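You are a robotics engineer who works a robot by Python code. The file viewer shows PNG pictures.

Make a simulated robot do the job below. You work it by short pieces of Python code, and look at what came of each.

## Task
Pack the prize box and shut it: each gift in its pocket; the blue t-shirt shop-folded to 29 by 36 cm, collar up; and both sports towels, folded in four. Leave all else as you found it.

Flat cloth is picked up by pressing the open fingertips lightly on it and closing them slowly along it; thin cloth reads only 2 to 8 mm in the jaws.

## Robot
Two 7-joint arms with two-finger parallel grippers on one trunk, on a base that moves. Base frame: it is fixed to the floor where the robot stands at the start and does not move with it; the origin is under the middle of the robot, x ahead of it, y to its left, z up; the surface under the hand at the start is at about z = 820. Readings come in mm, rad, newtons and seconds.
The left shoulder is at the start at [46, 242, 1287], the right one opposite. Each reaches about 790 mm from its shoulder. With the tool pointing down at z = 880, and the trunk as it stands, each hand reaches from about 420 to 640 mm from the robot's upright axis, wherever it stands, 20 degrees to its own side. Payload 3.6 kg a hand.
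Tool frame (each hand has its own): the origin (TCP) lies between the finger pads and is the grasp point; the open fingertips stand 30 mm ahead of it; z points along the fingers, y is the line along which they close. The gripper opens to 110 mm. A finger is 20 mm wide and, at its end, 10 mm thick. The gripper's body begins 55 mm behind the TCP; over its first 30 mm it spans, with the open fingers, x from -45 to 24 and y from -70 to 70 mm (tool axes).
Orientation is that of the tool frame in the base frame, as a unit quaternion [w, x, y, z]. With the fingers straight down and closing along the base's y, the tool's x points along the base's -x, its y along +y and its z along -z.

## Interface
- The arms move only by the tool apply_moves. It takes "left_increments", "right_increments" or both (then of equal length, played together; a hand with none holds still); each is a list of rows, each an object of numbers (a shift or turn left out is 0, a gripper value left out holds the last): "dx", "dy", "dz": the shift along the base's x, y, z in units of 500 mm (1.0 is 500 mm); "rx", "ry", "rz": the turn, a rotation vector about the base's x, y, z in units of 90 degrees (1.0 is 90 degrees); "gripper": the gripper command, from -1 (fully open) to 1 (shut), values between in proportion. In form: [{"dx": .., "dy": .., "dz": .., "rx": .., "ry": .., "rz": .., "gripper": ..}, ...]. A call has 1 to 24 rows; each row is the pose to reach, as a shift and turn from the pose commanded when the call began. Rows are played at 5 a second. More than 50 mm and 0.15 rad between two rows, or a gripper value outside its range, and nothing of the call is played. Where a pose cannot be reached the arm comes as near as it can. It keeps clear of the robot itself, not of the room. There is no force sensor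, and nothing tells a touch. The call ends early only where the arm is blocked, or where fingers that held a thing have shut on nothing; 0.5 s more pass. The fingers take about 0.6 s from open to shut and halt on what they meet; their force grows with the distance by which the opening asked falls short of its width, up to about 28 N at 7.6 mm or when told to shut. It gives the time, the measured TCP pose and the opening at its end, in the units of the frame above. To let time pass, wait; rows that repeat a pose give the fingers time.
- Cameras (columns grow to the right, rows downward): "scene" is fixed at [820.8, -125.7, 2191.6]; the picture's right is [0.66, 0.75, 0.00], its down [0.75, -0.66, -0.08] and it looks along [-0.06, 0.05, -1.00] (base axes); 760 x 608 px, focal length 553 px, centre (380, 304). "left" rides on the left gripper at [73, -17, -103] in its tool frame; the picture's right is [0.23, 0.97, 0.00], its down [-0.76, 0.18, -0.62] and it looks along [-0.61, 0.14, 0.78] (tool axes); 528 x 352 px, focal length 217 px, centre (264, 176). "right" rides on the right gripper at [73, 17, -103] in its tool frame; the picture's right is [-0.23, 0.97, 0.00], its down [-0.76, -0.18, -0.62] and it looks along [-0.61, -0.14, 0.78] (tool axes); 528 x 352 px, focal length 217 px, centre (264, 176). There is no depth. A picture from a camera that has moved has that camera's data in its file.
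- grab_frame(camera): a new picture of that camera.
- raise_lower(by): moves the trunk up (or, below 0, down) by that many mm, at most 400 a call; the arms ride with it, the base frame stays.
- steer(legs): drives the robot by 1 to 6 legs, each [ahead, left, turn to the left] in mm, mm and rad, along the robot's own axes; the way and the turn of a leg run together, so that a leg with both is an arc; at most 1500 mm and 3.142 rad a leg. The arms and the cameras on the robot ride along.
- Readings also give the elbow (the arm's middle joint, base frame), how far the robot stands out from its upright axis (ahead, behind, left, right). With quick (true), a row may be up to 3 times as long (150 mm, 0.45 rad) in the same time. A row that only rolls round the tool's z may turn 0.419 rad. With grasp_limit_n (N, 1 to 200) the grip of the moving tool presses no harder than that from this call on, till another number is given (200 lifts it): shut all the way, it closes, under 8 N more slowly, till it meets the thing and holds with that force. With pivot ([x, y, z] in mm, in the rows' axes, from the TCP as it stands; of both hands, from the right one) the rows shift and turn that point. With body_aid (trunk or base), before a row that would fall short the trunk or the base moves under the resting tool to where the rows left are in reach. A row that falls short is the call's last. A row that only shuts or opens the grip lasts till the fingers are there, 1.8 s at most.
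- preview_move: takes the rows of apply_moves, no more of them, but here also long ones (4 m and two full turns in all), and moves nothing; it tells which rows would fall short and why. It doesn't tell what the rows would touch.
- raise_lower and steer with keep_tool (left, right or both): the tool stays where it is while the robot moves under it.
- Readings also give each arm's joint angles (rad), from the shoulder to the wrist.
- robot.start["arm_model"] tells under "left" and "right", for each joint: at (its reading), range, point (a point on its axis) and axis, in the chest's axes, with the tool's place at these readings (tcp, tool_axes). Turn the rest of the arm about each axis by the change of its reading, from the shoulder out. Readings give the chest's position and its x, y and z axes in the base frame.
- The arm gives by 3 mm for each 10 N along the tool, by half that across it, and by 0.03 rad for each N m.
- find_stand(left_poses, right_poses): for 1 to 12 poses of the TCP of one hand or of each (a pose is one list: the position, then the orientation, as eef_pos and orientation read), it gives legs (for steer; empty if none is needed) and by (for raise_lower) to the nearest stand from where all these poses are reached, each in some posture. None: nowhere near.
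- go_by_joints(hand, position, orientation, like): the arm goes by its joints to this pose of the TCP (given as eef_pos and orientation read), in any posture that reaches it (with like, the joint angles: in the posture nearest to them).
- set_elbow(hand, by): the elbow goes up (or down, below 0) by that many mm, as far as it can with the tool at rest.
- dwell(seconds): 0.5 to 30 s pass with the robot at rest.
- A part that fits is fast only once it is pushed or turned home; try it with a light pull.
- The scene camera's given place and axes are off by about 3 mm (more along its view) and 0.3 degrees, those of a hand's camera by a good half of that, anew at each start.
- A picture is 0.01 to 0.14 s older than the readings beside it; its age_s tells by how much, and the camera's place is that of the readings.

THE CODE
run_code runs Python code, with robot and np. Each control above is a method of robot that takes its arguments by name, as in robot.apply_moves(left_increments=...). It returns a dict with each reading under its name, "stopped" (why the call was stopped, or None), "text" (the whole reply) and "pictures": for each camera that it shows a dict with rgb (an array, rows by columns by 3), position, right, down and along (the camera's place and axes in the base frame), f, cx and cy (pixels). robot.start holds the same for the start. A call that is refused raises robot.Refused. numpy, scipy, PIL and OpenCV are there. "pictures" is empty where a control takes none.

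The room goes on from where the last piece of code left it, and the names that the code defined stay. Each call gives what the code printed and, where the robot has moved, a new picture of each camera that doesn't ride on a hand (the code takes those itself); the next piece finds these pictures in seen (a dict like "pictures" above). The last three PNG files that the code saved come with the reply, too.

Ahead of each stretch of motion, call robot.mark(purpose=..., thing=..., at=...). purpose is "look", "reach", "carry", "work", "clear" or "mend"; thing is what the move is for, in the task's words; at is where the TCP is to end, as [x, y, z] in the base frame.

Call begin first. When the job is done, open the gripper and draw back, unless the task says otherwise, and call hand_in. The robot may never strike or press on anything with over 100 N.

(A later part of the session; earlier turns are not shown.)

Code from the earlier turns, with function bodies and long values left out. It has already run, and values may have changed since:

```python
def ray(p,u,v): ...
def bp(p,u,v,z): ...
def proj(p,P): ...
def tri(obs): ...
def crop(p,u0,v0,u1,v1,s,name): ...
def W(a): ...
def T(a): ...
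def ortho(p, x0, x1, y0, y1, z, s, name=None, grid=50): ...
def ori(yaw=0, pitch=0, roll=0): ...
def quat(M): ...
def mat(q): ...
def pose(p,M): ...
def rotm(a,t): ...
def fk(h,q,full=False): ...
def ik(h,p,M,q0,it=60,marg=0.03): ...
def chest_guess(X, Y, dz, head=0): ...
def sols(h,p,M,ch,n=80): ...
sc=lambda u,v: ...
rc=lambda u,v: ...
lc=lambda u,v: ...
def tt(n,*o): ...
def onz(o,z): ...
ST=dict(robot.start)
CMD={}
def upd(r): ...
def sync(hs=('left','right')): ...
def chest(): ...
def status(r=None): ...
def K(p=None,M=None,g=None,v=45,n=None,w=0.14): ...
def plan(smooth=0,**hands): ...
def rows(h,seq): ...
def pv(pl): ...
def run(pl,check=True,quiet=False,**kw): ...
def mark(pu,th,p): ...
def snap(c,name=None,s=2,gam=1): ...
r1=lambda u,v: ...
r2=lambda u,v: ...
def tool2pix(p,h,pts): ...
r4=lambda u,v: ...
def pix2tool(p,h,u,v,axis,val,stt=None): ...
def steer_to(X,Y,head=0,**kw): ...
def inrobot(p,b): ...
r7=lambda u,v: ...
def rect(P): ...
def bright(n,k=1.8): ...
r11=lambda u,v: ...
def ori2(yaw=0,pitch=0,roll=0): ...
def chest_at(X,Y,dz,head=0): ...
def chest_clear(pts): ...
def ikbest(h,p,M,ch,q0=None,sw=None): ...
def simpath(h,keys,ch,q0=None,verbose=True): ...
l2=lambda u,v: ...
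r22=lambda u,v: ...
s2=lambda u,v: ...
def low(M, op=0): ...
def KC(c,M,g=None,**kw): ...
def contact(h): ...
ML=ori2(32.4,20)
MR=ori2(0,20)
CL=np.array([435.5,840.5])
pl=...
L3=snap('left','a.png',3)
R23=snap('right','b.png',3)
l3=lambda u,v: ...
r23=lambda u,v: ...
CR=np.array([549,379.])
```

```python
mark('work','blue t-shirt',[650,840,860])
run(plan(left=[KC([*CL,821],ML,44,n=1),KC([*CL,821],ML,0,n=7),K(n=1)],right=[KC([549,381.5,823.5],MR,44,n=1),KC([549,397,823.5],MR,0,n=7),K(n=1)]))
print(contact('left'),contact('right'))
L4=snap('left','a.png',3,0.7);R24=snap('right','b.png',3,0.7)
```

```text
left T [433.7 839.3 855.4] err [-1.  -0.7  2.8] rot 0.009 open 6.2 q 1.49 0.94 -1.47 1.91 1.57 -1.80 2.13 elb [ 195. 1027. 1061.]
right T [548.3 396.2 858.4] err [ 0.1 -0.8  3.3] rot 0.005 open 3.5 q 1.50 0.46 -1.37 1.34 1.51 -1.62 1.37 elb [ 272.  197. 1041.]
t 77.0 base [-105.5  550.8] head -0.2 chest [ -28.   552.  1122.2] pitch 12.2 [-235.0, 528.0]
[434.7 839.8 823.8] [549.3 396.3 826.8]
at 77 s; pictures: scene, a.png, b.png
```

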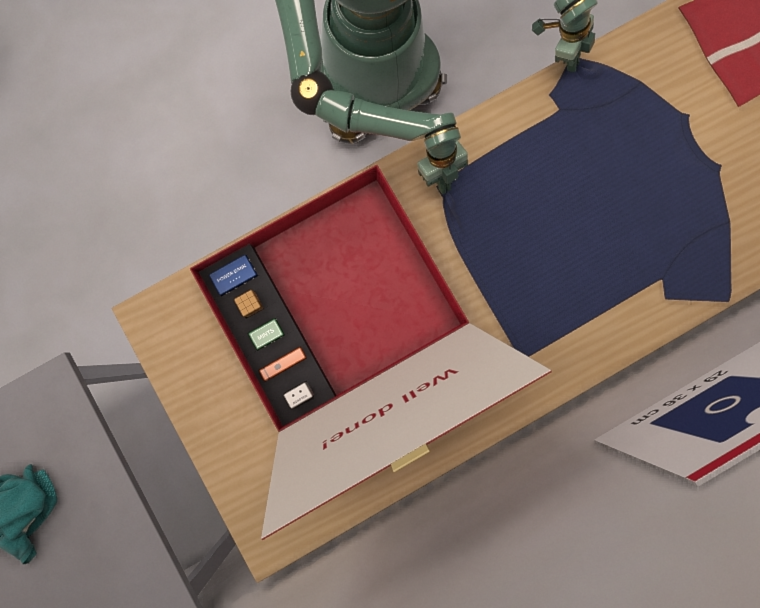

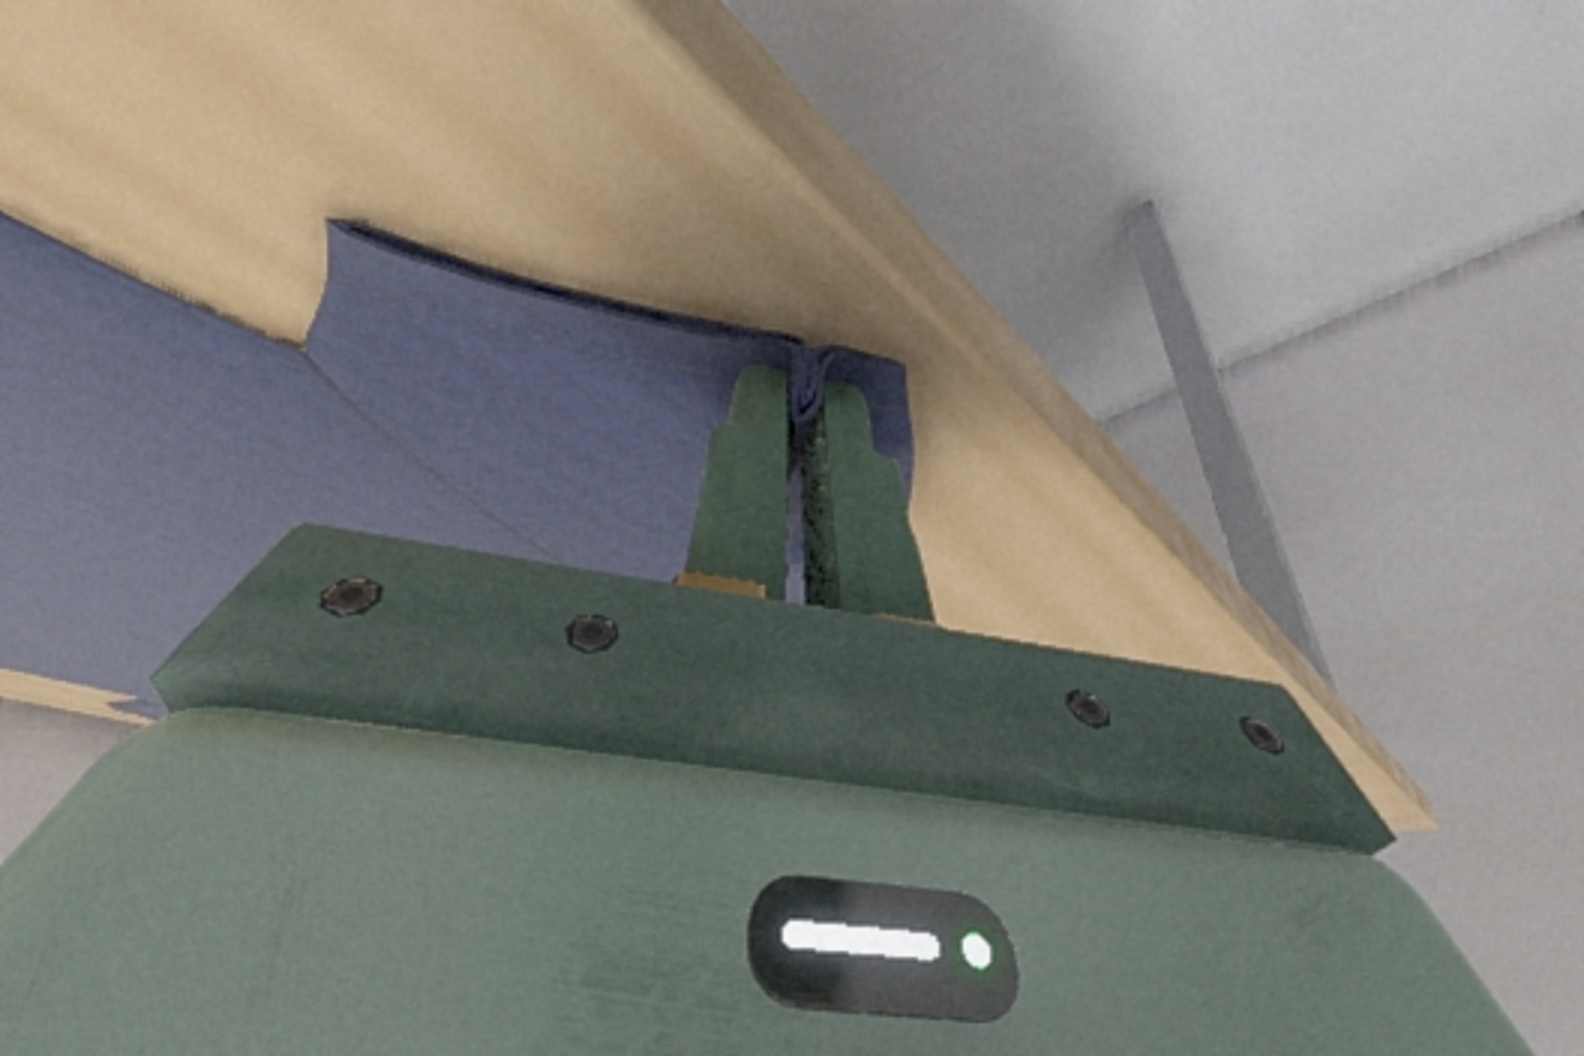

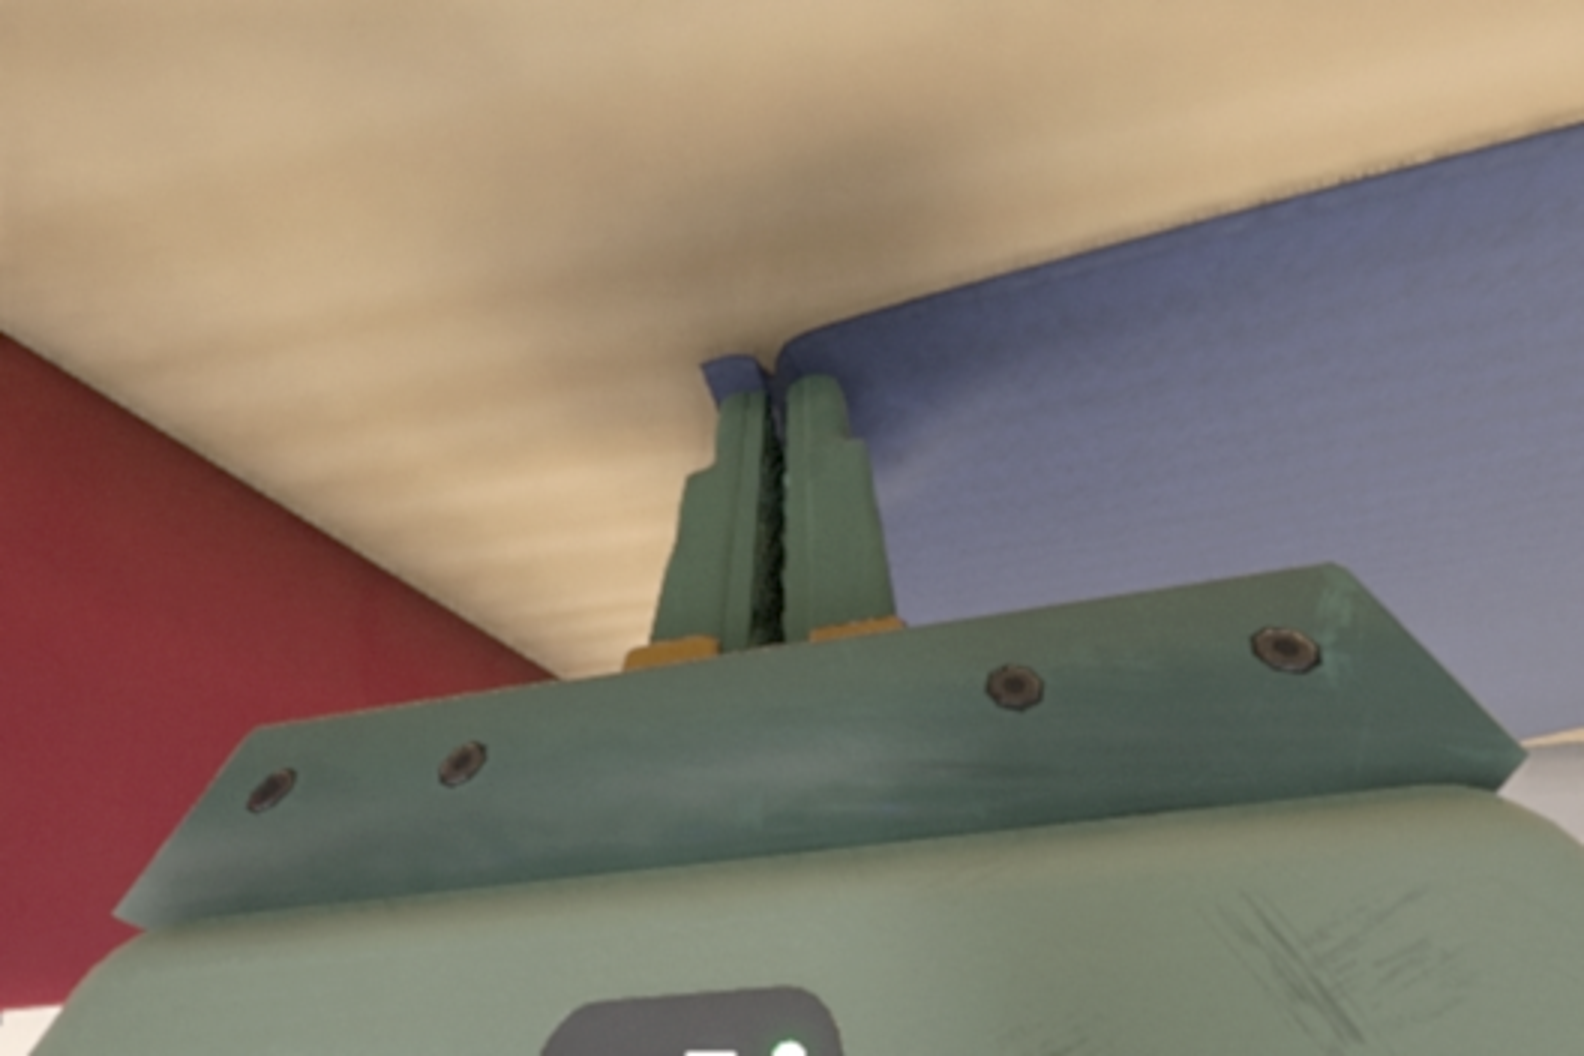

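```python
S4=snap('scene');ortho(S4,380,1220,200,1200,822,1.3,'a.png')
D=170
pl=plan(smooth=1,left=[KC([CL[0]-8,CL[1],834],ML,n=2),KC([CL[0]-D+15,CL[1],836],ML,v=28),KC([CL[0]-D,CL[1],836],ML,n=2)],
        right=[KC([549-8,397,837],MR,n=2),KC([549-D+15,396,839],MR,v=28),KC([549-D,396,839],MR,n=2)])
run(pl)
S5=snap('scene');ortho(S5,200,1100,200,1200,822,1.3,'b.png')
```

```text
PREVIEW 10 [0 1 2 3 4 5 6 7 8 9] left hand would fall short: row 9, 10 (row 9: joint 4 at its end (1 is at the shoulder); short by 8.0 mm and 0.0 rad; the last pose is in reach with the trunk moved by 50.0 mm; with body_aid the robot looks for a place from which the rows are in reach)
Traceback (most recent call last):
  File "code43", line 6, in <module>
    run(pl)
    ~~~^^^^
  File "code9", line 48, in run
    if check and not pv(pl): raise RuntimeError('preview')
                             ^^^^^^^^^^^^^^^^^^^^^^^^^^^^^
RuntimeError: preview
at 77 s; pictures: scene, a.png
```

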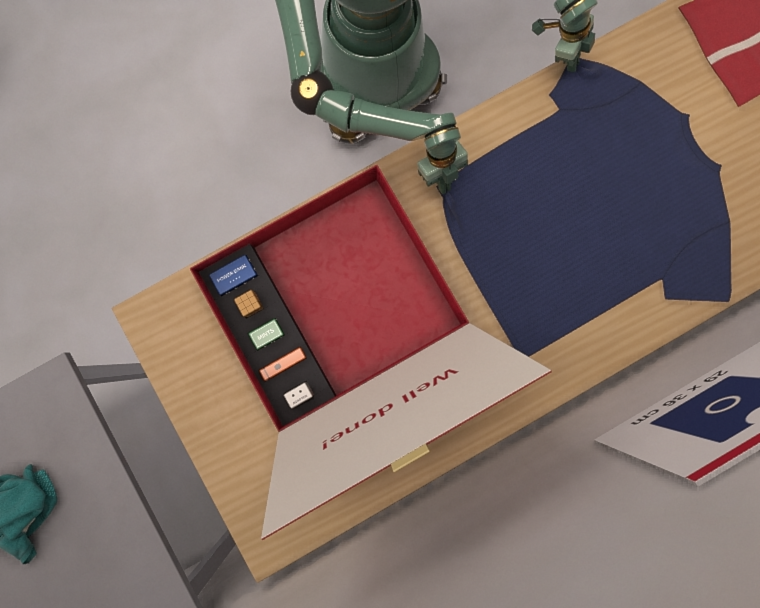

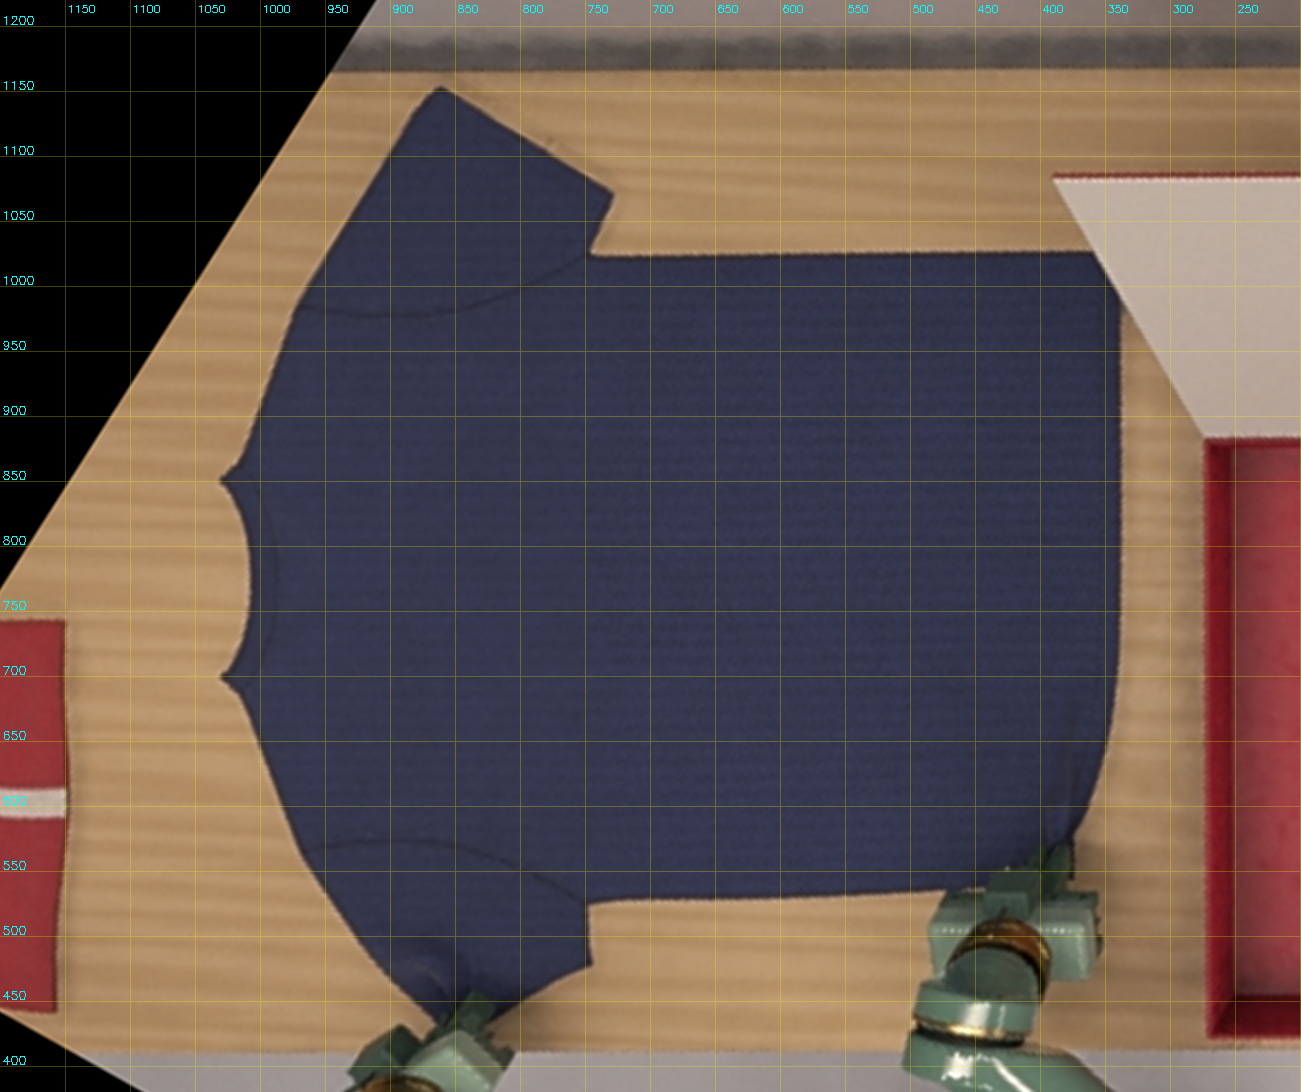

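```python
D=175
ML2=ori2(28,9)
pl=plan(smooth=1,left=[KC([CL[0]-8,CL[1],834],ML,n=2),KC([CL[0]-D+15,CL[1],836],ML2,v=28),KC([CL[0]-D,CL[1],836],ML2,n=2)],
        right=[KC([549-8,397,837],MR,n=2),KC([549-D+15,396,839],MR,v=28),KC([549-D,396,839],MR,n=2)])
run(pl)
S5=snap('scene');ortho(S5,200,1100,200,1200,822,1.3,'b.png')
```

```text
left T [264.7 843.  868.1] err [-0.3  0.   0.9] rot 0.004 open 3.8 q 1.47 1.28 -1.50 2.46 1.76 -1.84 2.27 elb [ 105. 1085. 1084.]
right T [373.  395.3 870.7] err [-0.2 -0.7  0.1] rot 0.007 open 3.5 q 1.50 0.76 -1.48 2.16 1.58 -1.85 1.98 elb [ 228.  117. 1050.]
t 79.7 base [-105.5  550.8] head -0.2 chest [ -27.1  552.1 1122.2] pitch 12.3 [-235.0, 528.0]
at 80 s; pictures: scene, b.png
```

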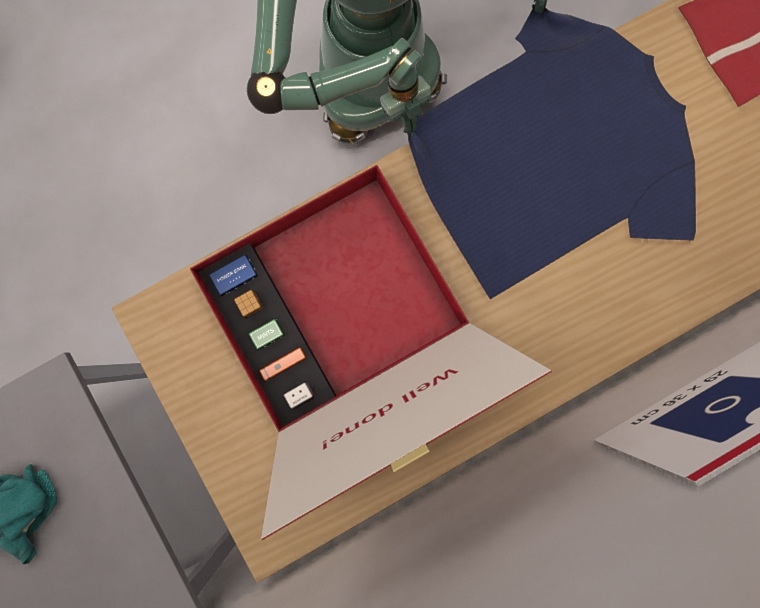

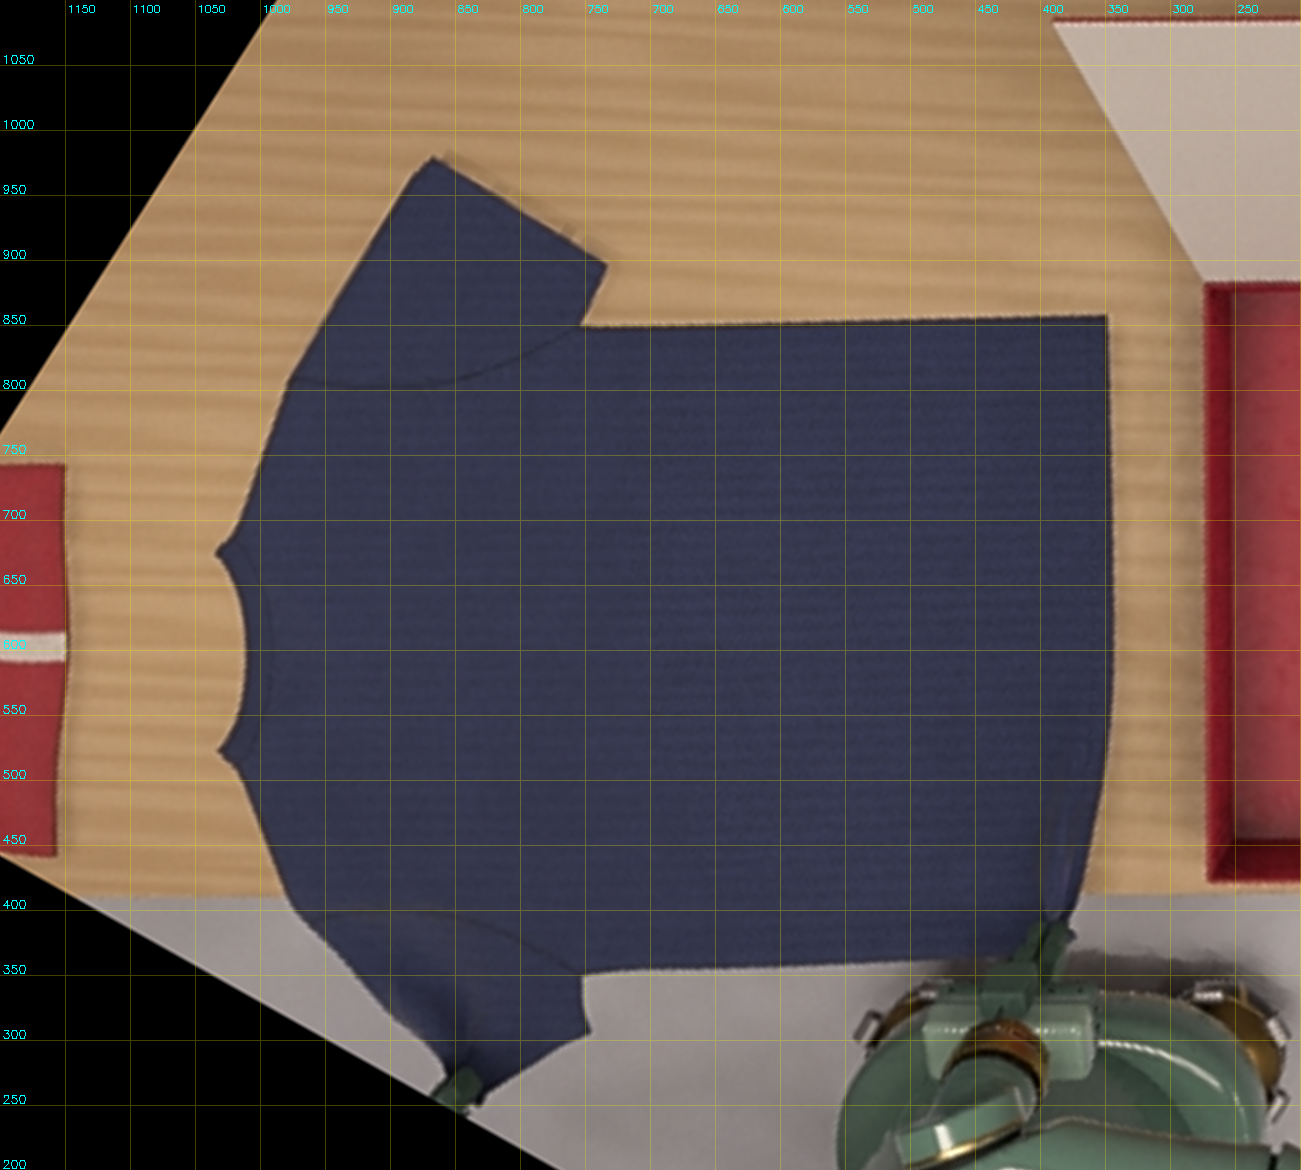

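```python
def KT(c,M,g=None,**kw): return K(np.array(c,float)-T(M@np.array([0,0,30.])),M,g,**kw)
def tip(h): return T(np.array(ST[h+'_eef_pos'])+mat(ST[h+'_orientation'])@np.array([0,0,30.]))
print(tip('left'),tip('right'))
ZT=824
kl=[];kr=[]
N=8
for i in range(1,N+1):
    s=i/N;a=s*np.pi/2
    rl=183-15*s;rr=76-10*s
    kl.append(KT([452-rl*np.cos(a),845+2*s,ZT+12*(1-s)+rl*np.sin(a)],ori2(28*(1-s),9-24*s)))
    kr.append(KT([459-rr*np.cos(a),396,ZT+3+14*(1-s)+rr*np.sin(a)],ori2(0,20-35*s)))
pl=plan(left=kl,right=kr);print(len(pl['left']))
run(pl)
ch=chest_at(180,551,-167)
simpath('left',[tuple(CMD['left']),([595,847,865],ori2(-30,-30))],ch,np.array(ST['left_joint angles']))
simpath('right',[tuple(CMD['right']),([525,396,865],ori2(0,-35))],ch,np.array(ST['right_joint angles']))
S6=snap('scene');ortho(S6,200,1100,200,1200,822,1.3,'c.png')
L5=snap('left','a.png',2,0.7);R25=snap('right','b.png',2,0.7)
```

```text
[268.8 845.2 838.5] [383.2 395.5 842.5]
8
left T [ 459.8  847.1 1021.4] err [0.  0.1 0.4] rot 0.002 open 3.8 q 1.97 0.69 -1.61 1.22 2.79 -2.48 1.54 elb [ 248.  967. 1167.]
right T [467.1 395.8 921.6] err [ 0.3 -0.2 -0.4] rot 0.003 open 3.5 q 1.73 0.39 -1.52 1.17 2.48 -2.20 1.57 elb [ 288.  216. 1105.]
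t 81.9 base [-105.6  550.8] head -0.2 chest [ -27.7  552.1 1124. ] pitch 12.1 [-235.0, 528.0]
l [ 460.  847. 1021.] ep 1 er 0.00 q 2.94 1.25 -2.45 2.47 2.83 -1.99 1.71 elb [ 344. 1084. 1213.] chest 142
l [595. 847. 865.] ep 0 er 0.00 q 2.11 0.75 -2.30 1.84 2.48 -1.82 0.96 elb [ 514.  989. 1176.] chest 253
r [467. 396. 922.] ep 0 er 0.00 q 1.76 0.80 -1.59 2.47 2.38 -1.86 2.25 elb [ 515.  107. 1110.] chest 49
r [525. 396. 865.] ep 0 er 0.00 q 1.60 0.70 -1.67 1.97 2.58 -1.97 1.91 elb [ 529.  130. 1067.] chest 142
at 83 s; pictures: scene, c.png, a.png, b.png
```

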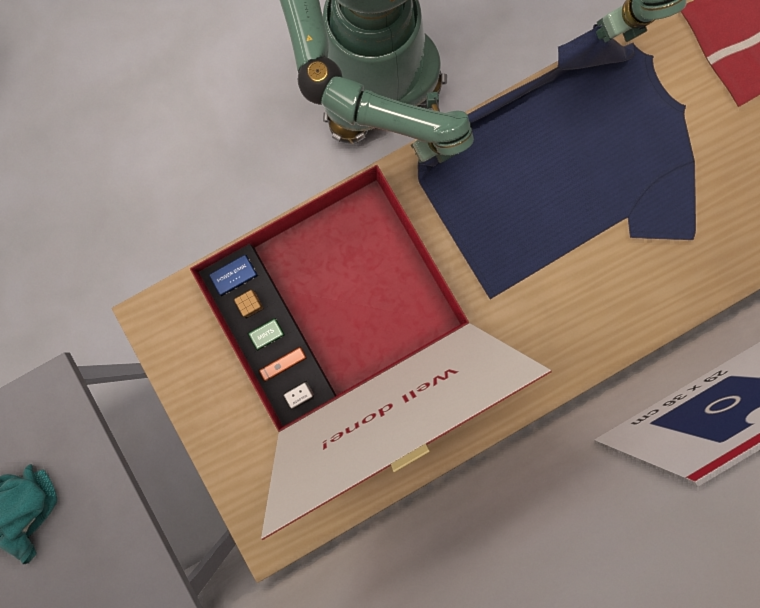

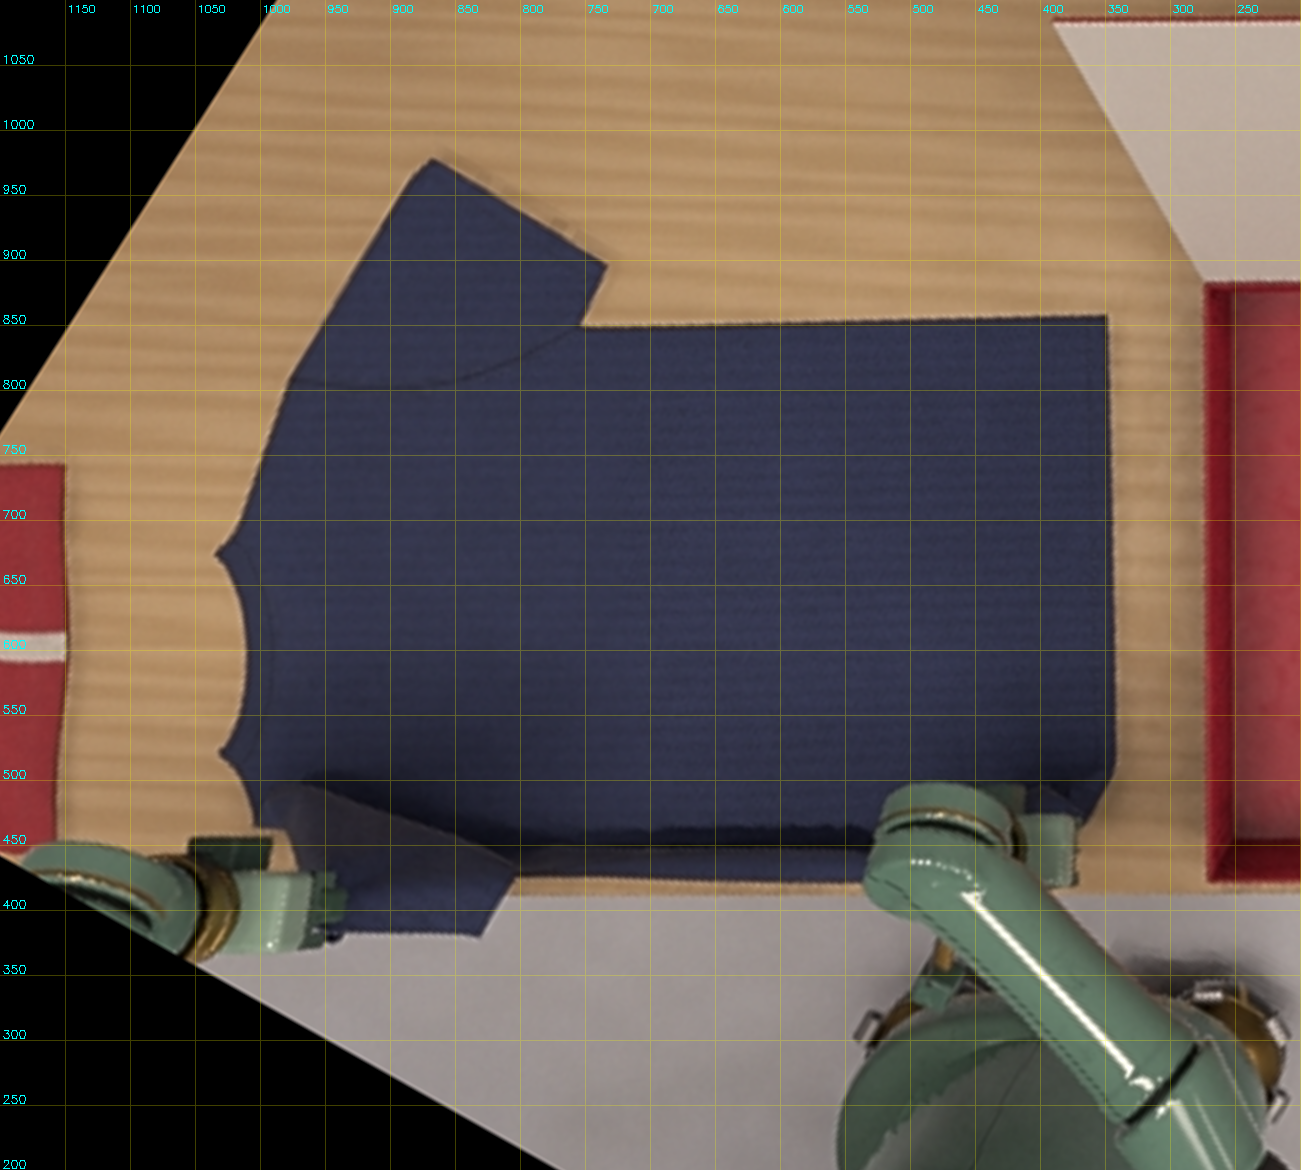

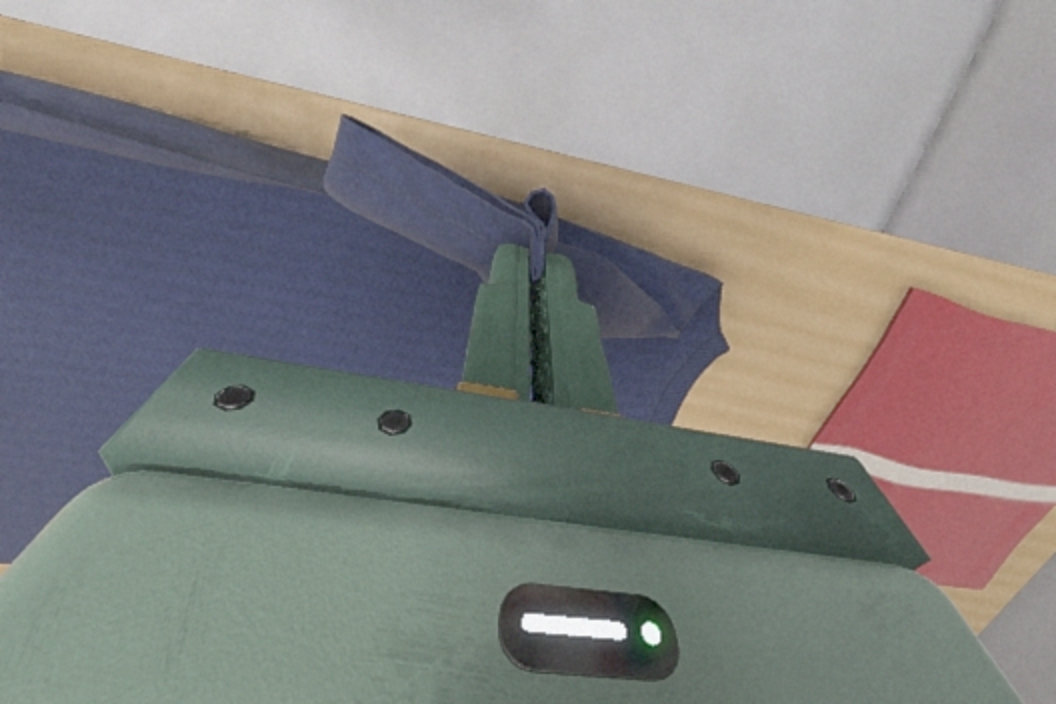

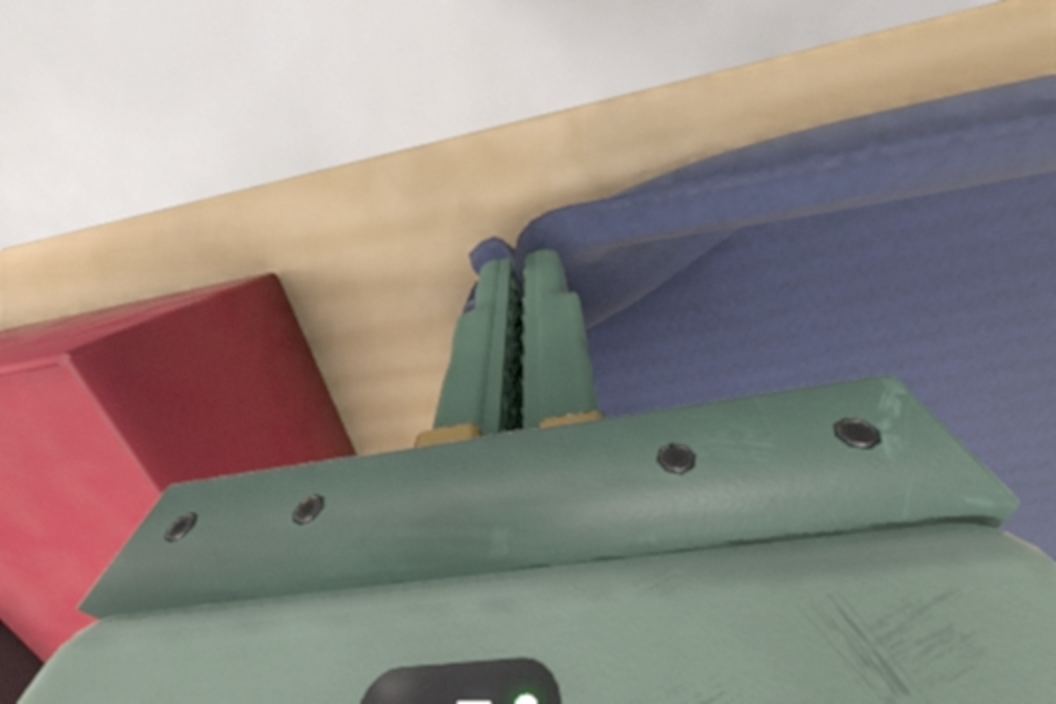

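```python
r=steer_to(105,551,keep_tool='both')
kl=[];kr=[]
N=8
tl=tip('left');tr=tip('right');print(tl,tr)
for i in range(1,N+1):
    s=i/N;a=s*np.pi/2
    kl.append(KT([452+140*np.sin(a),847+3*s,ZT+22+146*np.cos(a)**1.1 if i<N else ZT+22],ori2(-28*s,-15-20*s)))
    kr.append(KT([459+58*np.sin(a),396,ZT+3+20+46*np.cos(a)],ori2(0,-15-22*s)))
pl=plan(left=kl,right=kr);print(len(pl['left']))
run(pl)
S7=snap('scene');ortho(S7,300,1100,200,1200,826,1.3,'c.png')
L6=snap('left','a.png',2,0.7);R26=snap('right','b.png',2,0.7)
```

```text
left T [ 459.5  845.8 1021.6] err [0. 0. 0.] rot 0.000 open 3.8 q 2.25 1.20 -1.78 2.21 2.86 -2.24 1.84 elb [ 332. 1073. 1175.]
right T [464.8 394.2 922.5] err [0. 0. 0.] rot 0.000 open 3.5 q 1.75 0.77 -1.58 2.20 2.43 -1.95 2.07 elb [ 443.  113. 1110.]
t 88.4 base [106.9 552. ] head -0.1 chest [ 181.9  552.1 1122.2] pitch 12.2 [-236.0, 528.0]
[451.8 845.8 992.6] [456.9 394.3 893.5]
8
left T [607.4 841.9 869.9] err [ 0.2 -0.  -0.7] rot 0.005 open 3.8 q 1.76 0.61 -1.85 1.32 2.69 -2.42 1.15 elb [ 474.  949. 1105.]
right T [535.6 396.1 871.1] err [0.5 0.1 0.1] rot 0.002 open 3.5 q 1.66 0.55 -1.69 1.56 2.76 -2.15 1.77 elb [ 477.  170. 1079.]
t 90.5 base [106.8 552. ] head -0.1 chest [ 182.2  552.  1122.1] pitch 12.3 [-236.0, 528.0]
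at 91 s; pictures: scene, c.png, a.png, b.png
```

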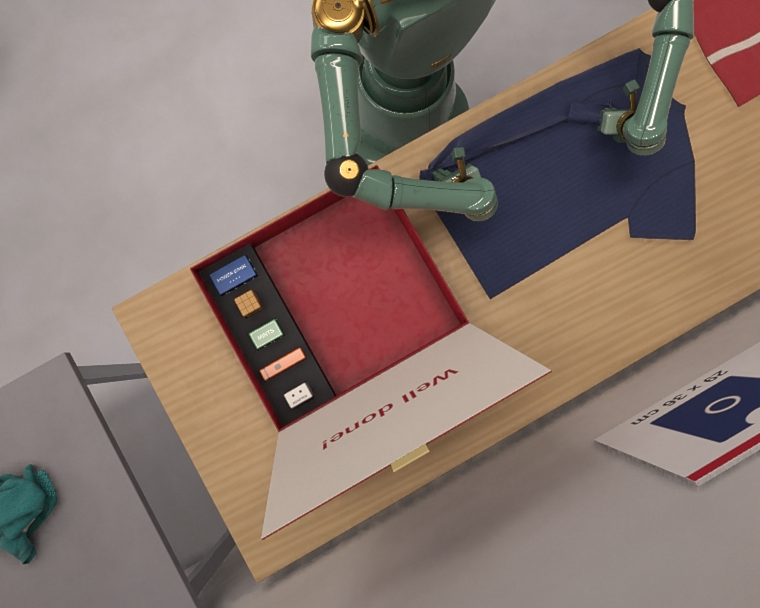

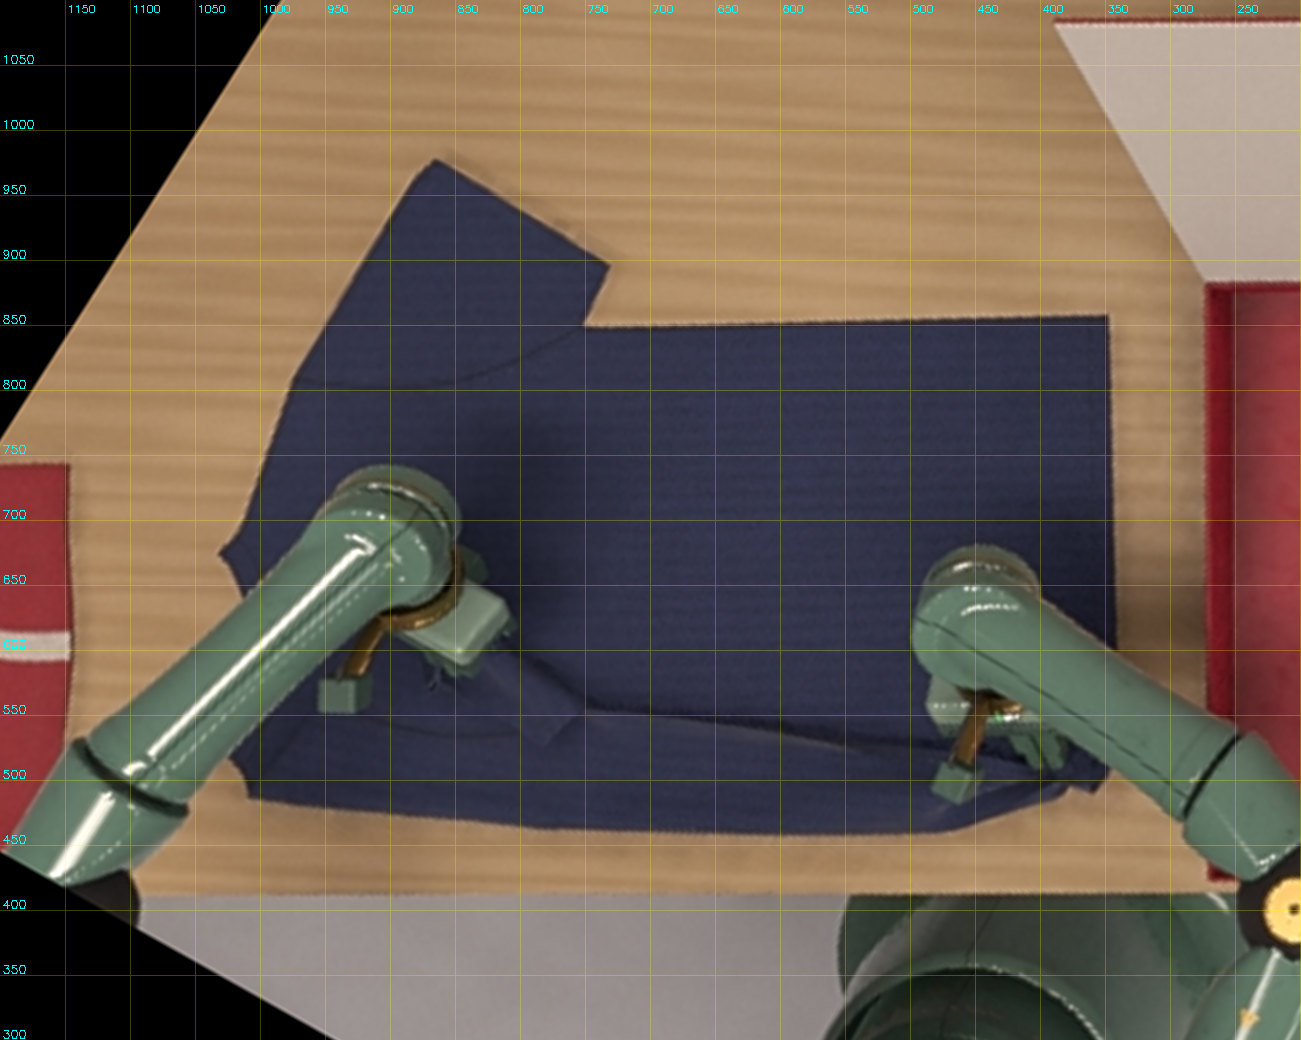

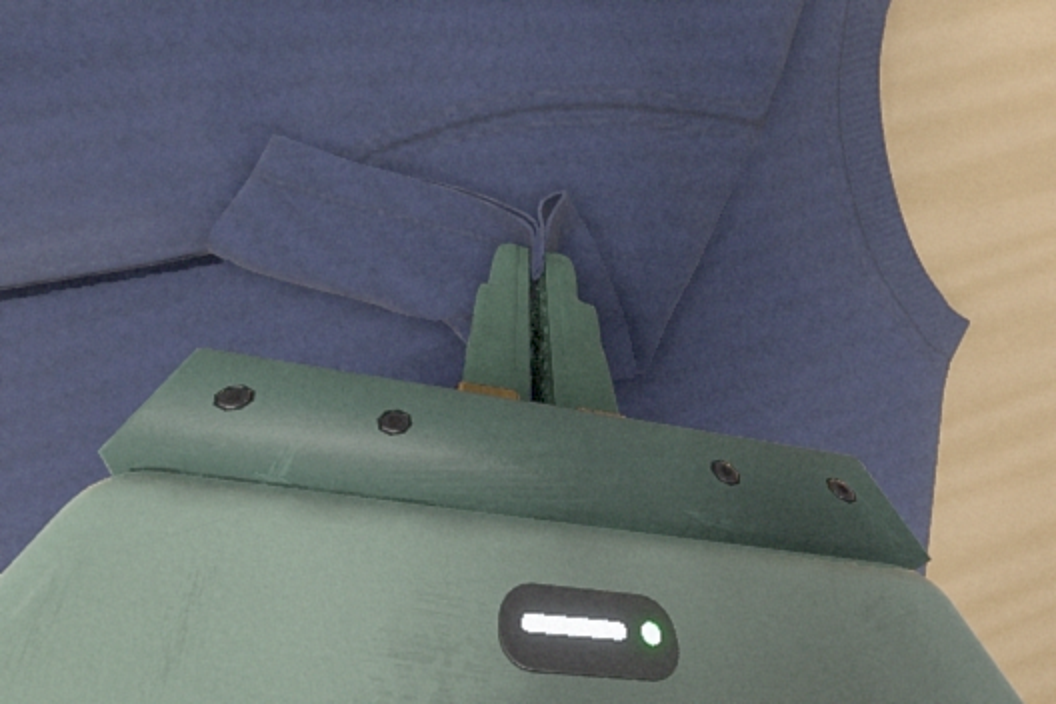

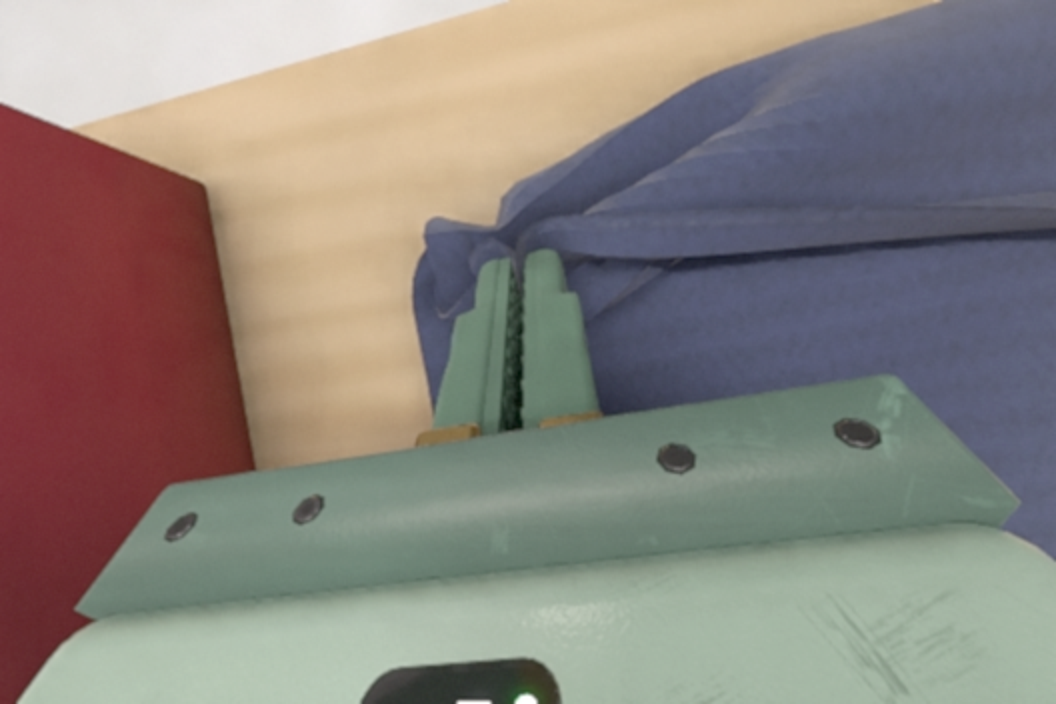

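```python
tl=tip('left');tr=tip('right');print(tl,tr)
mark('clear','blue t-shirt',[640,850,930])
run(plan(left=[KT([586,862,843],ori2(-28,-40),n=3),KT([590,866,843],ori2(-28,-40),50,n=5)],right=[KT([517,390,846],ori2(0,-42),n=3),KT([521,380,846],ori2(0,-42),50,n=5)]))
S7=snap('scene');ortho(S7,300,1100,200,1200,826,1.3,'c.png')
L6=snap('left','a.png',2,0.7);R26=snap('right','b.png',2,0.7)
```

```text
[592.1 850.  845.4] [517.5 396.1 847.2]
left T [607.2 857.1 865.8] err [ 0.2  0.1 -0.2] rot 0.005 open 49.7 q 1.77 0.58 -1.92 1.23 2.77 -2.49 1.13 elb [ 479.  939. 1105.]
right T [540.6 380.7 867.3] err [-0.5  0.7 -1. ] rot 0.008 open 50.2 q 1.68 0.55 -1.76 1.48 2.86 -2.20 1.70 elb [ 478.  172. 1084.]
t 92.8 base [106.8 552. ] head -0.1 chest [ 182.2  551.9 1121.9] pitch 12.3 [-236.0, 528.0]
at 93 s; pictures: scene, c.png, a.png, b.png
```

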